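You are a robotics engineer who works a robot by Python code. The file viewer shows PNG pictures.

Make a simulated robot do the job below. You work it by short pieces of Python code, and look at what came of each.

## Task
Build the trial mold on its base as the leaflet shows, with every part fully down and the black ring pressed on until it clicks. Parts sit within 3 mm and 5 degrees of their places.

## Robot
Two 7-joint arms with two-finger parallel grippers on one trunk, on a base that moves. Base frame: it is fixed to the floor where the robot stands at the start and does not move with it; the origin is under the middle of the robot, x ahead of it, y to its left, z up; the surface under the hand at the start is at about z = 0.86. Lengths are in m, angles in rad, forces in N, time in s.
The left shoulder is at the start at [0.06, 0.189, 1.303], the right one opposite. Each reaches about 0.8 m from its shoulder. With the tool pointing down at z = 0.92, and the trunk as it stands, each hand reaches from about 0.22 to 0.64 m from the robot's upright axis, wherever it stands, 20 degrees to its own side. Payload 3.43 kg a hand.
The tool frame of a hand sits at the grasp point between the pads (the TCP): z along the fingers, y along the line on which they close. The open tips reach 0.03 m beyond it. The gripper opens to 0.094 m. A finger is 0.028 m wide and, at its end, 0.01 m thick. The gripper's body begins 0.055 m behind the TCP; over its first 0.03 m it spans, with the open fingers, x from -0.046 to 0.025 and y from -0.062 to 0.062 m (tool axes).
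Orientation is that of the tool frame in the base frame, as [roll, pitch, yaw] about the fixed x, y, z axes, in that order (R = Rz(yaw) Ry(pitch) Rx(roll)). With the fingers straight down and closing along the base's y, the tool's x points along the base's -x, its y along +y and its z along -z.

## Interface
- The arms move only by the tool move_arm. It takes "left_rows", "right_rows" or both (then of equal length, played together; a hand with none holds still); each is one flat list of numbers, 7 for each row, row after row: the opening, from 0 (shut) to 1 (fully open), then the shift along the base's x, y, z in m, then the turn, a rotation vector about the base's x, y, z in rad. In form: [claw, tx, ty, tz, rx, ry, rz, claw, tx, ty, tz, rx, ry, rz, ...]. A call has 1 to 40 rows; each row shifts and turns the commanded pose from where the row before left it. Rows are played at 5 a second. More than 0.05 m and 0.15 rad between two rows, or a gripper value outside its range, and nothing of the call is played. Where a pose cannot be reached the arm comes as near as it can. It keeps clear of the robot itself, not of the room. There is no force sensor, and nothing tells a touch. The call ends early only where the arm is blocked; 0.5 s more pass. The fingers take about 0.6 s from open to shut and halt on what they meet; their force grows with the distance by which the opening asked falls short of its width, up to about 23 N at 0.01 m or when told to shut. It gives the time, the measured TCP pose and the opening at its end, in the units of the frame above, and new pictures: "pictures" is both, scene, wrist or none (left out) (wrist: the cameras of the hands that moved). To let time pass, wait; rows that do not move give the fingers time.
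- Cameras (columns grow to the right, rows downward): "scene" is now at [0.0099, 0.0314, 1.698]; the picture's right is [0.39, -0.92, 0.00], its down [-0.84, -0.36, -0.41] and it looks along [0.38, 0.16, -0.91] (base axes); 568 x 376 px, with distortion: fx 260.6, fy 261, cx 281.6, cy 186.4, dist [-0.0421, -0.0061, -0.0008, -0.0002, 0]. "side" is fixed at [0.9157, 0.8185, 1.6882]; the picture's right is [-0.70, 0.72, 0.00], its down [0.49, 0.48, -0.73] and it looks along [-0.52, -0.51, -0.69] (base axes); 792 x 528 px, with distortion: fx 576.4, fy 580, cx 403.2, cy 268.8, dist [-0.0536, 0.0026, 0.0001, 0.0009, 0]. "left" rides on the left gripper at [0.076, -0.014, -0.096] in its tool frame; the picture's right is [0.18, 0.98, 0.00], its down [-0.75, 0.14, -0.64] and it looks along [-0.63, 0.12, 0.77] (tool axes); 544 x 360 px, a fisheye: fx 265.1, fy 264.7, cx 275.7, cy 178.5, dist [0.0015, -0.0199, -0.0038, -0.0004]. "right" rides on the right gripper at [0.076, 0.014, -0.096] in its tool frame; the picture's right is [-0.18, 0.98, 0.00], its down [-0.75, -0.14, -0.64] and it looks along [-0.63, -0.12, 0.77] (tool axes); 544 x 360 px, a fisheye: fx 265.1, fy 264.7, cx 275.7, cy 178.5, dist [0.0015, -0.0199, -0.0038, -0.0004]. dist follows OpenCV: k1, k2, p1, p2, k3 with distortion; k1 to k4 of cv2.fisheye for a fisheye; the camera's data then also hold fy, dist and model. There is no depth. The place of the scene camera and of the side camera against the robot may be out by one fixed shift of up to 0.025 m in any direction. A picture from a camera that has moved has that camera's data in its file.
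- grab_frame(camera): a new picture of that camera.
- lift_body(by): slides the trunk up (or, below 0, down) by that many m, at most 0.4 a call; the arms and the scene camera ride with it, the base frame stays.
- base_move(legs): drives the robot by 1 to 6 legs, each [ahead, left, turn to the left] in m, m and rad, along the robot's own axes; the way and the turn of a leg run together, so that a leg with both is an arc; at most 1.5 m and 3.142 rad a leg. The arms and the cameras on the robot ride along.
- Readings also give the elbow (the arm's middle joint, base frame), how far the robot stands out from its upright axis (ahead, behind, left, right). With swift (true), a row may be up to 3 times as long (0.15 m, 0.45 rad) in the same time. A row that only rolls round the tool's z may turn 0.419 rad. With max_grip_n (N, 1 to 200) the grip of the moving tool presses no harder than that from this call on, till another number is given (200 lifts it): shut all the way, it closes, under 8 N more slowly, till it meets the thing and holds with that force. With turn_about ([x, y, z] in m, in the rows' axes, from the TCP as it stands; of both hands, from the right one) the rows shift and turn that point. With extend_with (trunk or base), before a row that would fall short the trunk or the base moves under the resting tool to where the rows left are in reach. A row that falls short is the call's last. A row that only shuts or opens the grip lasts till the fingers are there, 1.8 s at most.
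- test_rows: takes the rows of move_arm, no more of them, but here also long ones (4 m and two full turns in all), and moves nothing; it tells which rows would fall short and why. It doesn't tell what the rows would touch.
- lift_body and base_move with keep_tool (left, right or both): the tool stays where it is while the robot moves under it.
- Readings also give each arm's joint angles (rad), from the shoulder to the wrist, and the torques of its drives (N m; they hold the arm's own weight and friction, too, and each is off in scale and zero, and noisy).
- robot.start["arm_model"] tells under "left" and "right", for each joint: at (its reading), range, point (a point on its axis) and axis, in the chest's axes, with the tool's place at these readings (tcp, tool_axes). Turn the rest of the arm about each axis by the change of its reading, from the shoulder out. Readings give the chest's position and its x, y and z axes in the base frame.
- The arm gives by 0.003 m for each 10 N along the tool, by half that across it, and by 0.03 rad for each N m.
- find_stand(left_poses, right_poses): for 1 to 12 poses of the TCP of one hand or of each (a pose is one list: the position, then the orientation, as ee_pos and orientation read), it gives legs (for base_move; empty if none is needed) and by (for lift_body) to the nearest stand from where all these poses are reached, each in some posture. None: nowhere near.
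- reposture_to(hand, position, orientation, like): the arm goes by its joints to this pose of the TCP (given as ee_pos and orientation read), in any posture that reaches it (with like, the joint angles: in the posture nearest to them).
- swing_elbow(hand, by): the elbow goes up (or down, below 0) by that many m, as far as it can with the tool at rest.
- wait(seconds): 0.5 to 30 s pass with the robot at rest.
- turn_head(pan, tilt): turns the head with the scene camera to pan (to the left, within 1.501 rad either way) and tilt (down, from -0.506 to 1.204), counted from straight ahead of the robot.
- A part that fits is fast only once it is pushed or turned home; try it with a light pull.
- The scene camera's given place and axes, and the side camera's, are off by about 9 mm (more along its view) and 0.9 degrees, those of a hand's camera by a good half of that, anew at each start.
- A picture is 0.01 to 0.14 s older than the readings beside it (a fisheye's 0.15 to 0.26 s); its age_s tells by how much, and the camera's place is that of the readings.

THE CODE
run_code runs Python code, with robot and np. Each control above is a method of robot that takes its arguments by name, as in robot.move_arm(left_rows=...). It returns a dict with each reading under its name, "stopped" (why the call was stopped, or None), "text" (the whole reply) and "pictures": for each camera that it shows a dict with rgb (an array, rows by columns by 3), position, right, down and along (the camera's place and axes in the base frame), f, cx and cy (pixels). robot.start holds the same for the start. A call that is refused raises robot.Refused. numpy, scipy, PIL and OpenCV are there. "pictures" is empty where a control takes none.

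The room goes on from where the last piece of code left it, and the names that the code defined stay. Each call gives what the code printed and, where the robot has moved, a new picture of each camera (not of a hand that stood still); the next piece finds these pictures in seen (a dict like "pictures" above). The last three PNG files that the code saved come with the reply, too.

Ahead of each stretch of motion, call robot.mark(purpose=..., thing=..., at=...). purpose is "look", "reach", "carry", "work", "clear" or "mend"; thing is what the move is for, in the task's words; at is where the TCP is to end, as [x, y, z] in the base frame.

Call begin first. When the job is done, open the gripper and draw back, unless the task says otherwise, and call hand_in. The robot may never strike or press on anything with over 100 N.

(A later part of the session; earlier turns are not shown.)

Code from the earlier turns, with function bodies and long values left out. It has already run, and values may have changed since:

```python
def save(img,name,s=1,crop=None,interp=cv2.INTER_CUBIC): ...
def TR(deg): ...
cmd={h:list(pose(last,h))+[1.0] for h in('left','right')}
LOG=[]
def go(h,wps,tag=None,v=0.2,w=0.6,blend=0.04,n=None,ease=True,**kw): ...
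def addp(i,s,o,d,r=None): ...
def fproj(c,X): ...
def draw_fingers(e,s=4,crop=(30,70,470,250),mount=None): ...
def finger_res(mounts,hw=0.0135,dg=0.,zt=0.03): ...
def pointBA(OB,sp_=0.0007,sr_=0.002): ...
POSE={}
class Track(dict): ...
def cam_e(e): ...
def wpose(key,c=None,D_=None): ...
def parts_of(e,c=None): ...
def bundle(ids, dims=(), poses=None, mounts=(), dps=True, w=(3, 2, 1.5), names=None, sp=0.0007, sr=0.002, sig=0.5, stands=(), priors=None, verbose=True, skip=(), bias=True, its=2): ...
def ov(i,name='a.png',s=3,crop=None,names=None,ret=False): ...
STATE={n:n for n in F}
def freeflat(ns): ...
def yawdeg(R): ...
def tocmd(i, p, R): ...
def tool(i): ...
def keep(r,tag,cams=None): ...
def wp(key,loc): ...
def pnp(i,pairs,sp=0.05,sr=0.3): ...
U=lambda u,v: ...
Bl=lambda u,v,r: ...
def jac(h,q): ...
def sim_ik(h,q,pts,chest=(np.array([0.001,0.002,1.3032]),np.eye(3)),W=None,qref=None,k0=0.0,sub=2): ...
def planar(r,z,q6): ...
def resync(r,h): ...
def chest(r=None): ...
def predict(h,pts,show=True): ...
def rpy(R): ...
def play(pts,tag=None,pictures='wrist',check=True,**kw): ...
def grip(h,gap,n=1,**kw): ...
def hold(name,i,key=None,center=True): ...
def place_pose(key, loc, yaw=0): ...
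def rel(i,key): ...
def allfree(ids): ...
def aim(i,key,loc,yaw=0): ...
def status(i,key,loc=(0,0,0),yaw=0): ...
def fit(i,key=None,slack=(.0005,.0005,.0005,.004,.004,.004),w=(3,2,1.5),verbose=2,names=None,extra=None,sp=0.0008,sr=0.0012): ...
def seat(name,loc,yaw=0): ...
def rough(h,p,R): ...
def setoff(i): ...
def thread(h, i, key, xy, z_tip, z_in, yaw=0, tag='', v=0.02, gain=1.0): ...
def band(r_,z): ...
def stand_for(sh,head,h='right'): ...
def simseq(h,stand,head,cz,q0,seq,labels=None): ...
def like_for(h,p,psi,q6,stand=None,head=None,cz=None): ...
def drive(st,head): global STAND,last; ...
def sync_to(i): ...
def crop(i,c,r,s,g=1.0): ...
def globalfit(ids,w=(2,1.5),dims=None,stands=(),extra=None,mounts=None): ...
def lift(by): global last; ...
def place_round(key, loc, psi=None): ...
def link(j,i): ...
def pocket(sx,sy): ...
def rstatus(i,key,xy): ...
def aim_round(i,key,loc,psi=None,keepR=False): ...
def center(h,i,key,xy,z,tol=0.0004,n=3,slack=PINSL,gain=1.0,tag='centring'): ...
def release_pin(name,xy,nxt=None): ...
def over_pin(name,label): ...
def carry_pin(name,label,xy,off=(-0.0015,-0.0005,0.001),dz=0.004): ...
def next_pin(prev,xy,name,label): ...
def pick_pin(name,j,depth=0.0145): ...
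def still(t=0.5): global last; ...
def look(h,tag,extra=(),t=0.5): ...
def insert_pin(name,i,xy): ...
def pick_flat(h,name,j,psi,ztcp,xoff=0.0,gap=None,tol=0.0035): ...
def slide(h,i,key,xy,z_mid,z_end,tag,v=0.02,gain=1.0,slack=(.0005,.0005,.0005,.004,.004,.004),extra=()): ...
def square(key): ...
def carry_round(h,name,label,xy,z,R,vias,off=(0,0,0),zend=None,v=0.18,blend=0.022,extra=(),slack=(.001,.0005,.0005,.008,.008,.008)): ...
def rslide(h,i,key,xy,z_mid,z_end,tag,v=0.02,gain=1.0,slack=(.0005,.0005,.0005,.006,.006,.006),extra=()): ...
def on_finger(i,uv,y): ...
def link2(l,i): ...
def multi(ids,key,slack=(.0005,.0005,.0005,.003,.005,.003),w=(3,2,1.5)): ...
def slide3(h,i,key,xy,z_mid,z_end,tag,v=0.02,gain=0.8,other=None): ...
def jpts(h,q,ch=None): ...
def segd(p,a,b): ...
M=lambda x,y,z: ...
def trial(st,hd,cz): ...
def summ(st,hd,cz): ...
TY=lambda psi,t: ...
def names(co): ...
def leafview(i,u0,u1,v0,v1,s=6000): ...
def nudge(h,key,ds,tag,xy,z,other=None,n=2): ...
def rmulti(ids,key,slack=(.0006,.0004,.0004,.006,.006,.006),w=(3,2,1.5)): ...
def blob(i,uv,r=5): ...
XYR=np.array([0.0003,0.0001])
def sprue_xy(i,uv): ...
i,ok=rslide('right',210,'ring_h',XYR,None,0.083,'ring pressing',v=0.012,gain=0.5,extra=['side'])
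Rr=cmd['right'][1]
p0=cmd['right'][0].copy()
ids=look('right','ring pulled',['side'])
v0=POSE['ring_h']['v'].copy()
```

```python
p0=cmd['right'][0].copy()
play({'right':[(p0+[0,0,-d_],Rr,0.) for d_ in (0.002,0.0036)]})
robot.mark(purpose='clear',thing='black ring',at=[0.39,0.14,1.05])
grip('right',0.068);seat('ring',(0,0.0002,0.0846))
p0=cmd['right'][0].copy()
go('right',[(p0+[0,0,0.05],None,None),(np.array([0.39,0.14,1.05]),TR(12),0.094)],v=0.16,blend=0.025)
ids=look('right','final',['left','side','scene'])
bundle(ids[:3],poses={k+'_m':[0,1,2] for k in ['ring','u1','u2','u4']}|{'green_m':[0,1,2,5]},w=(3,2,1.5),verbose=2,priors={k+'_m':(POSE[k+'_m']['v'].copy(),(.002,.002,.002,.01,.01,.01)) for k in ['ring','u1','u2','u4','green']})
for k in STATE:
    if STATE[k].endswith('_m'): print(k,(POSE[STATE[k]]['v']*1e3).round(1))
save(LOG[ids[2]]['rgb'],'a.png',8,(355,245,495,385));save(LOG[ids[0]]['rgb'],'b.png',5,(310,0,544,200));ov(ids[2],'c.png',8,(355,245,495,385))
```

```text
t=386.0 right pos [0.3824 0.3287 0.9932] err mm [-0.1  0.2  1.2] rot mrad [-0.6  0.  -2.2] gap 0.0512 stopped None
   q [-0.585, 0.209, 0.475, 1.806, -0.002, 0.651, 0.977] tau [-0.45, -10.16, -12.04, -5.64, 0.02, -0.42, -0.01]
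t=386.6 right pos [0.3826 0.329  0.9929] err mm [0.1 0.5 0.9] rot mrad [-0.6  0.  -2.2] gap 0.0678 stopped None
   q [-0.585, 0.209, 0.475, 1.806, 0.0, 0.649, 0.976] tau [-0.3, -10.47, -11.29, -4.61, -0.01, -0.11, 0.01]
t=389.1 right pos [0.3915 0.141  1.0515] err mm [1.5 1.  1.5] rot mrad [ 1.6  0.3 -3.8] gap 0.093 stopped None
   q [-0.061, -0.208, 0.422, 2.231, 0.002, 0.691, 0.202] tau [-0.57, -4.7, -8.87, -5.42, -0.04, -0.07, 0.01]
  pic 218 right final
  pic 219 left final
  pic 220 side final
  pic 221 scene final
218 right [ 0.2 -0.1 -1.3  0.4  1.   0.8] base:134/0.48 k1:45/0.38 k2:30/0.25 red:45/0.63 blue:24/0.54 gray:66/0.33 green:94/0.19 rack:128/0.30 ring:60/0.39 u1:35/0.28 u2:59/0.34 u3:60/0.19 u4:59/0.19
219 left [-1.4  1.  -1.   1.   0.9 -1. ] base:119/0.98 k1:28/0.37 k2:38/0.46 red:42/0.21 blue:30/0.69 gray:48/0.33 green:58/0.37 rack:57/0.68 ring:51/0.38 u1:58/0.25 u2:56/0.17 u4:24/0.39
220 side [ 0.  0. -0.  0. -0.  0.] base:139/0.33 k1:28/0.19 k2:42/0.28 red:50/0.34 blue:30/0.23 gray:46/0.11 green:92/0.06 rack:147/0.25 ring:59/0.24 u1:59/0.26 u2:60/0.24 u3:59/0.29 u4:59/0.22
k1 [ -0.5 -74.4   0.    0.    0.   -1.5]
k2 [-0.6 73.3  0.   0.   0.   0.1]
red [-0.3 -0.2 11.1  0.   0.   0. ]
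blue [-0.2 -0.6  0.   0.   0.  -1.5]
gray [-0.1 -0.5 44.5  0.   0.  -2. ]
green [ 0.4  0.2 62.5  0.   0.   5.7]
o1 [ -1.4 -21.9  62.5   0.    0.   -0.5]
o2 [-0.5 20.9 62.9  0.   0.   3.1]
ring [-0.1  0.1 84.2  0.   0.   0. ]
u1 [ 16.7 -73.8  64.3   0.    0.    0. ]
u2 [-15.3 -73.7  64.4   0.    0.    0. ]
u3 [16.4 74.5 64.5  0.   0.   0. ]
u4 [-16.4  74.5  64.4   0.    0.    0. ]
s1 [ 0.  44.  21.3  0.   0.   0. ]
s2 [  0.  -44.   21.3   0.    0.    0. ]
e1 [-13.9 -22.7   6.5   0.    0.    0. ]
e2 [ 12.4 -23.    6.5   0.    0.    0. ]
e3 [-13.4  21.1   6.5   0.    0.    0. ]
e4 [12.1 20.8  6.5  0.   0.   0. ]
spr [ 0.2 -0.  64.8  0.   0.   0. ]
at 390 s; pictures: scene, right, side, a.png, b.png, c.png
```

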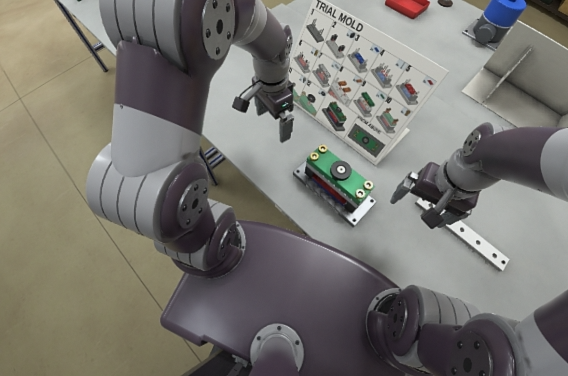

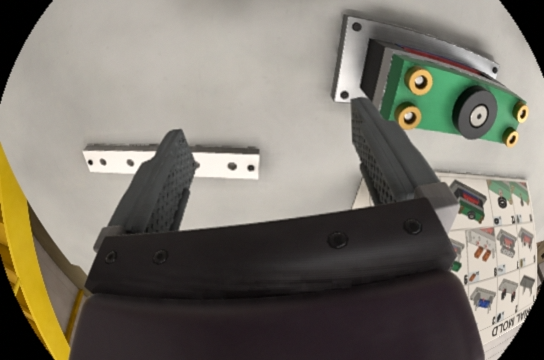

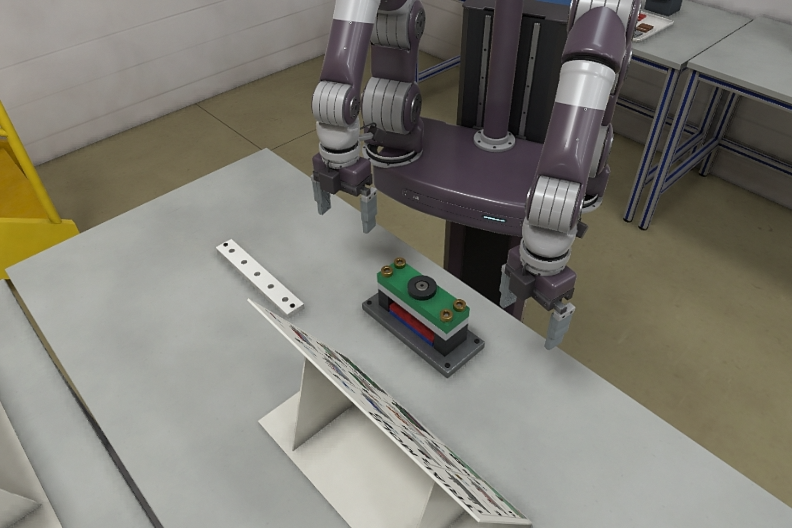

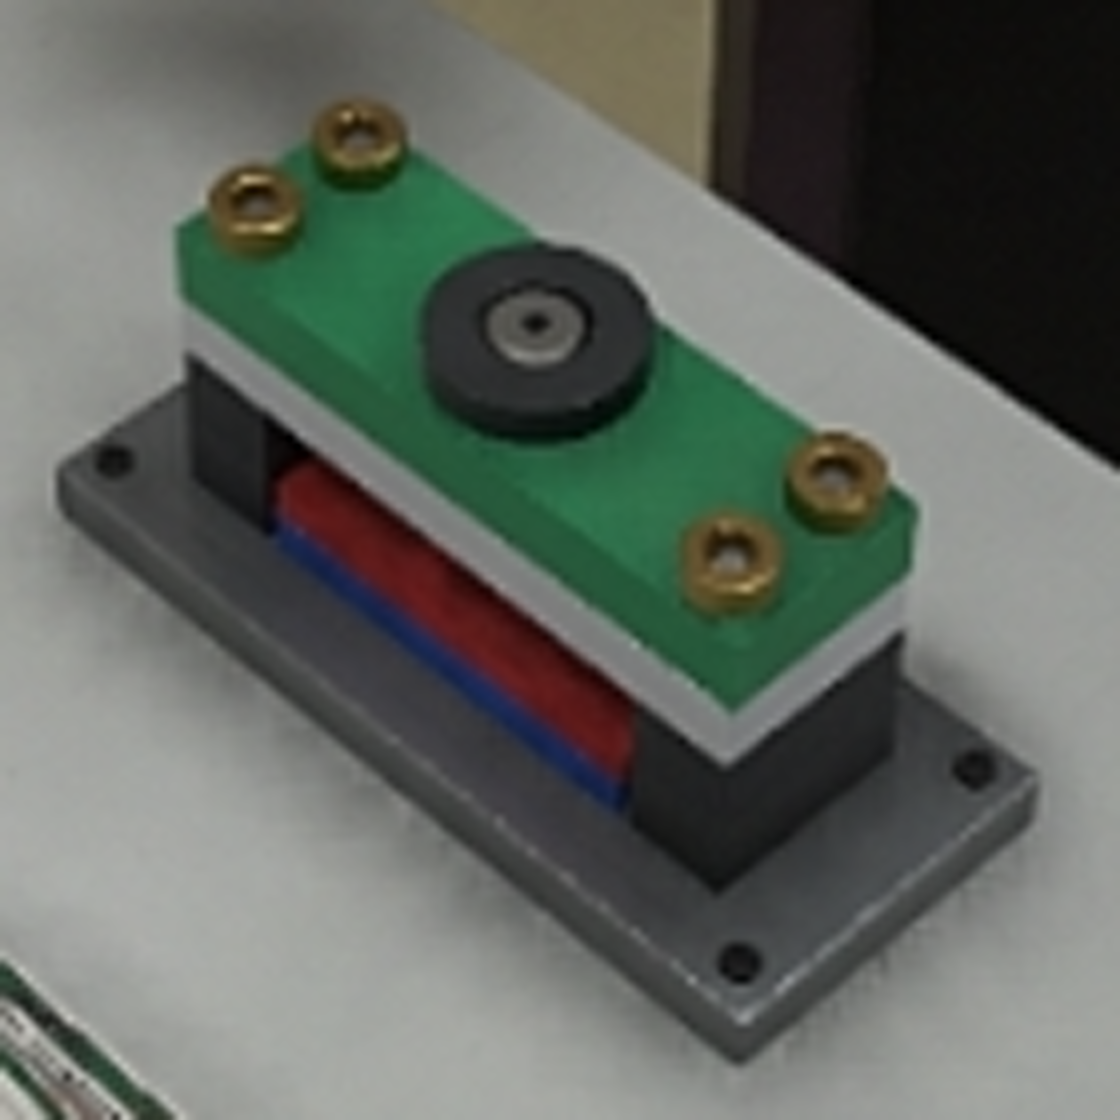

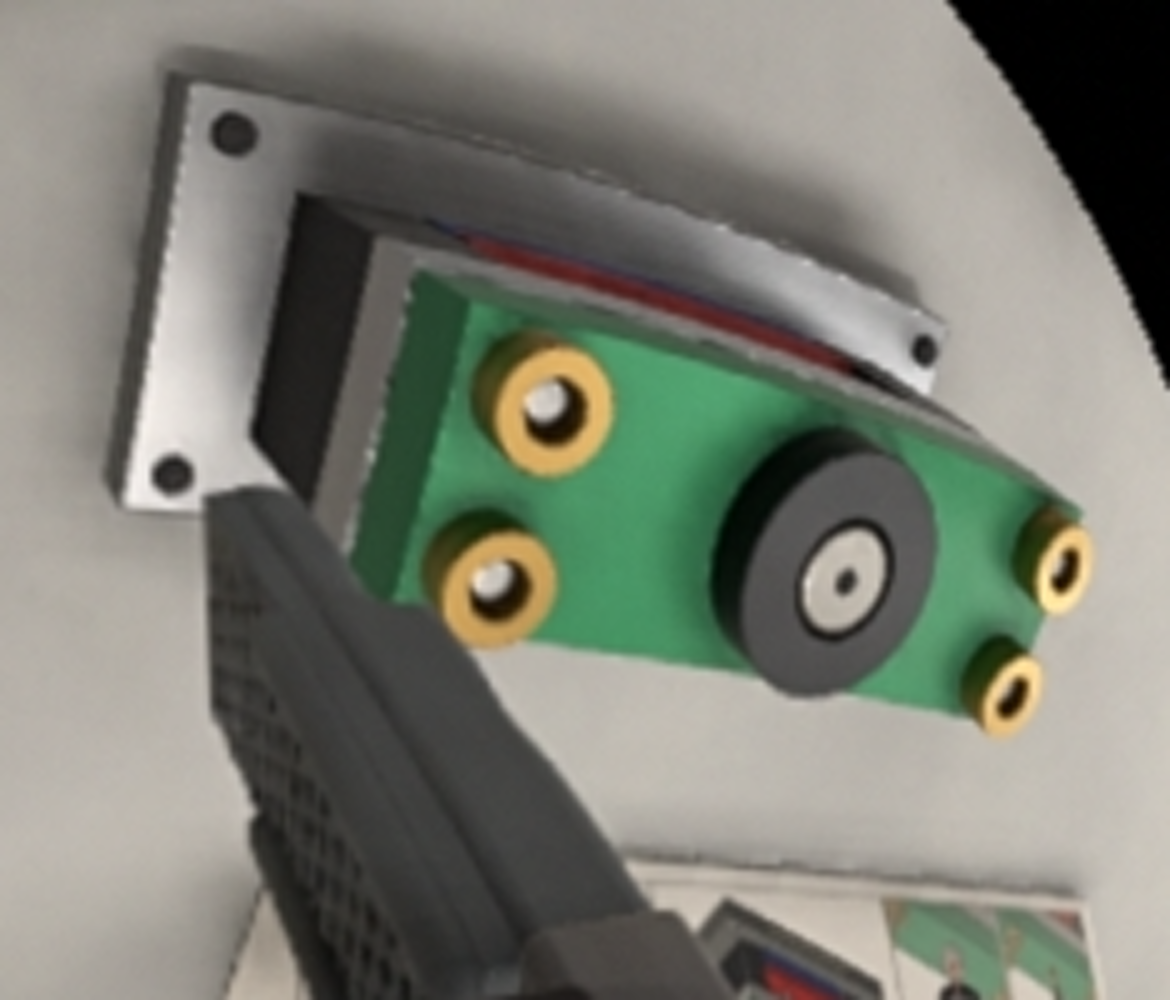

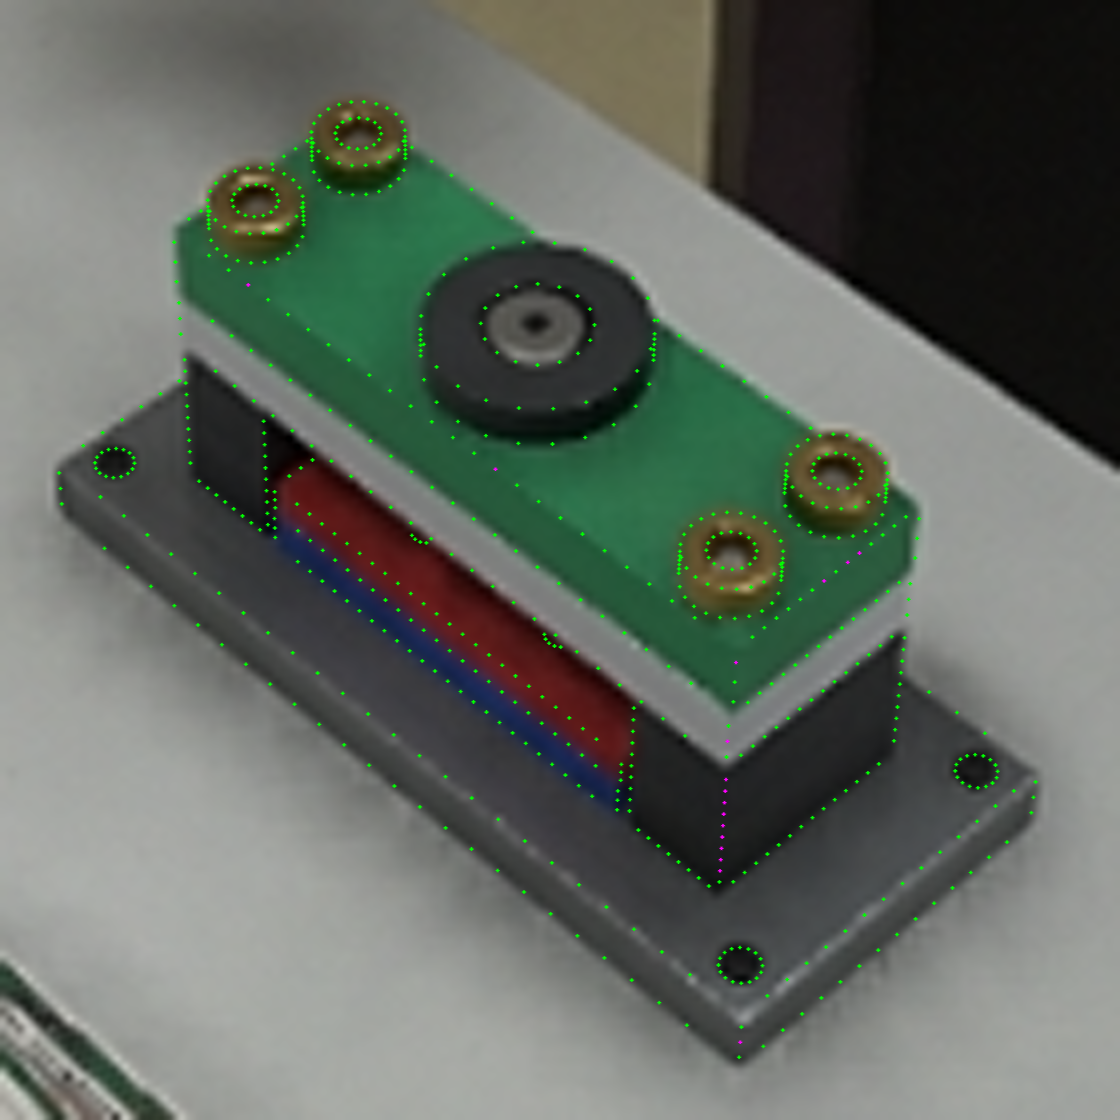

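Request:
hand_in()

```text
Handed in.
```

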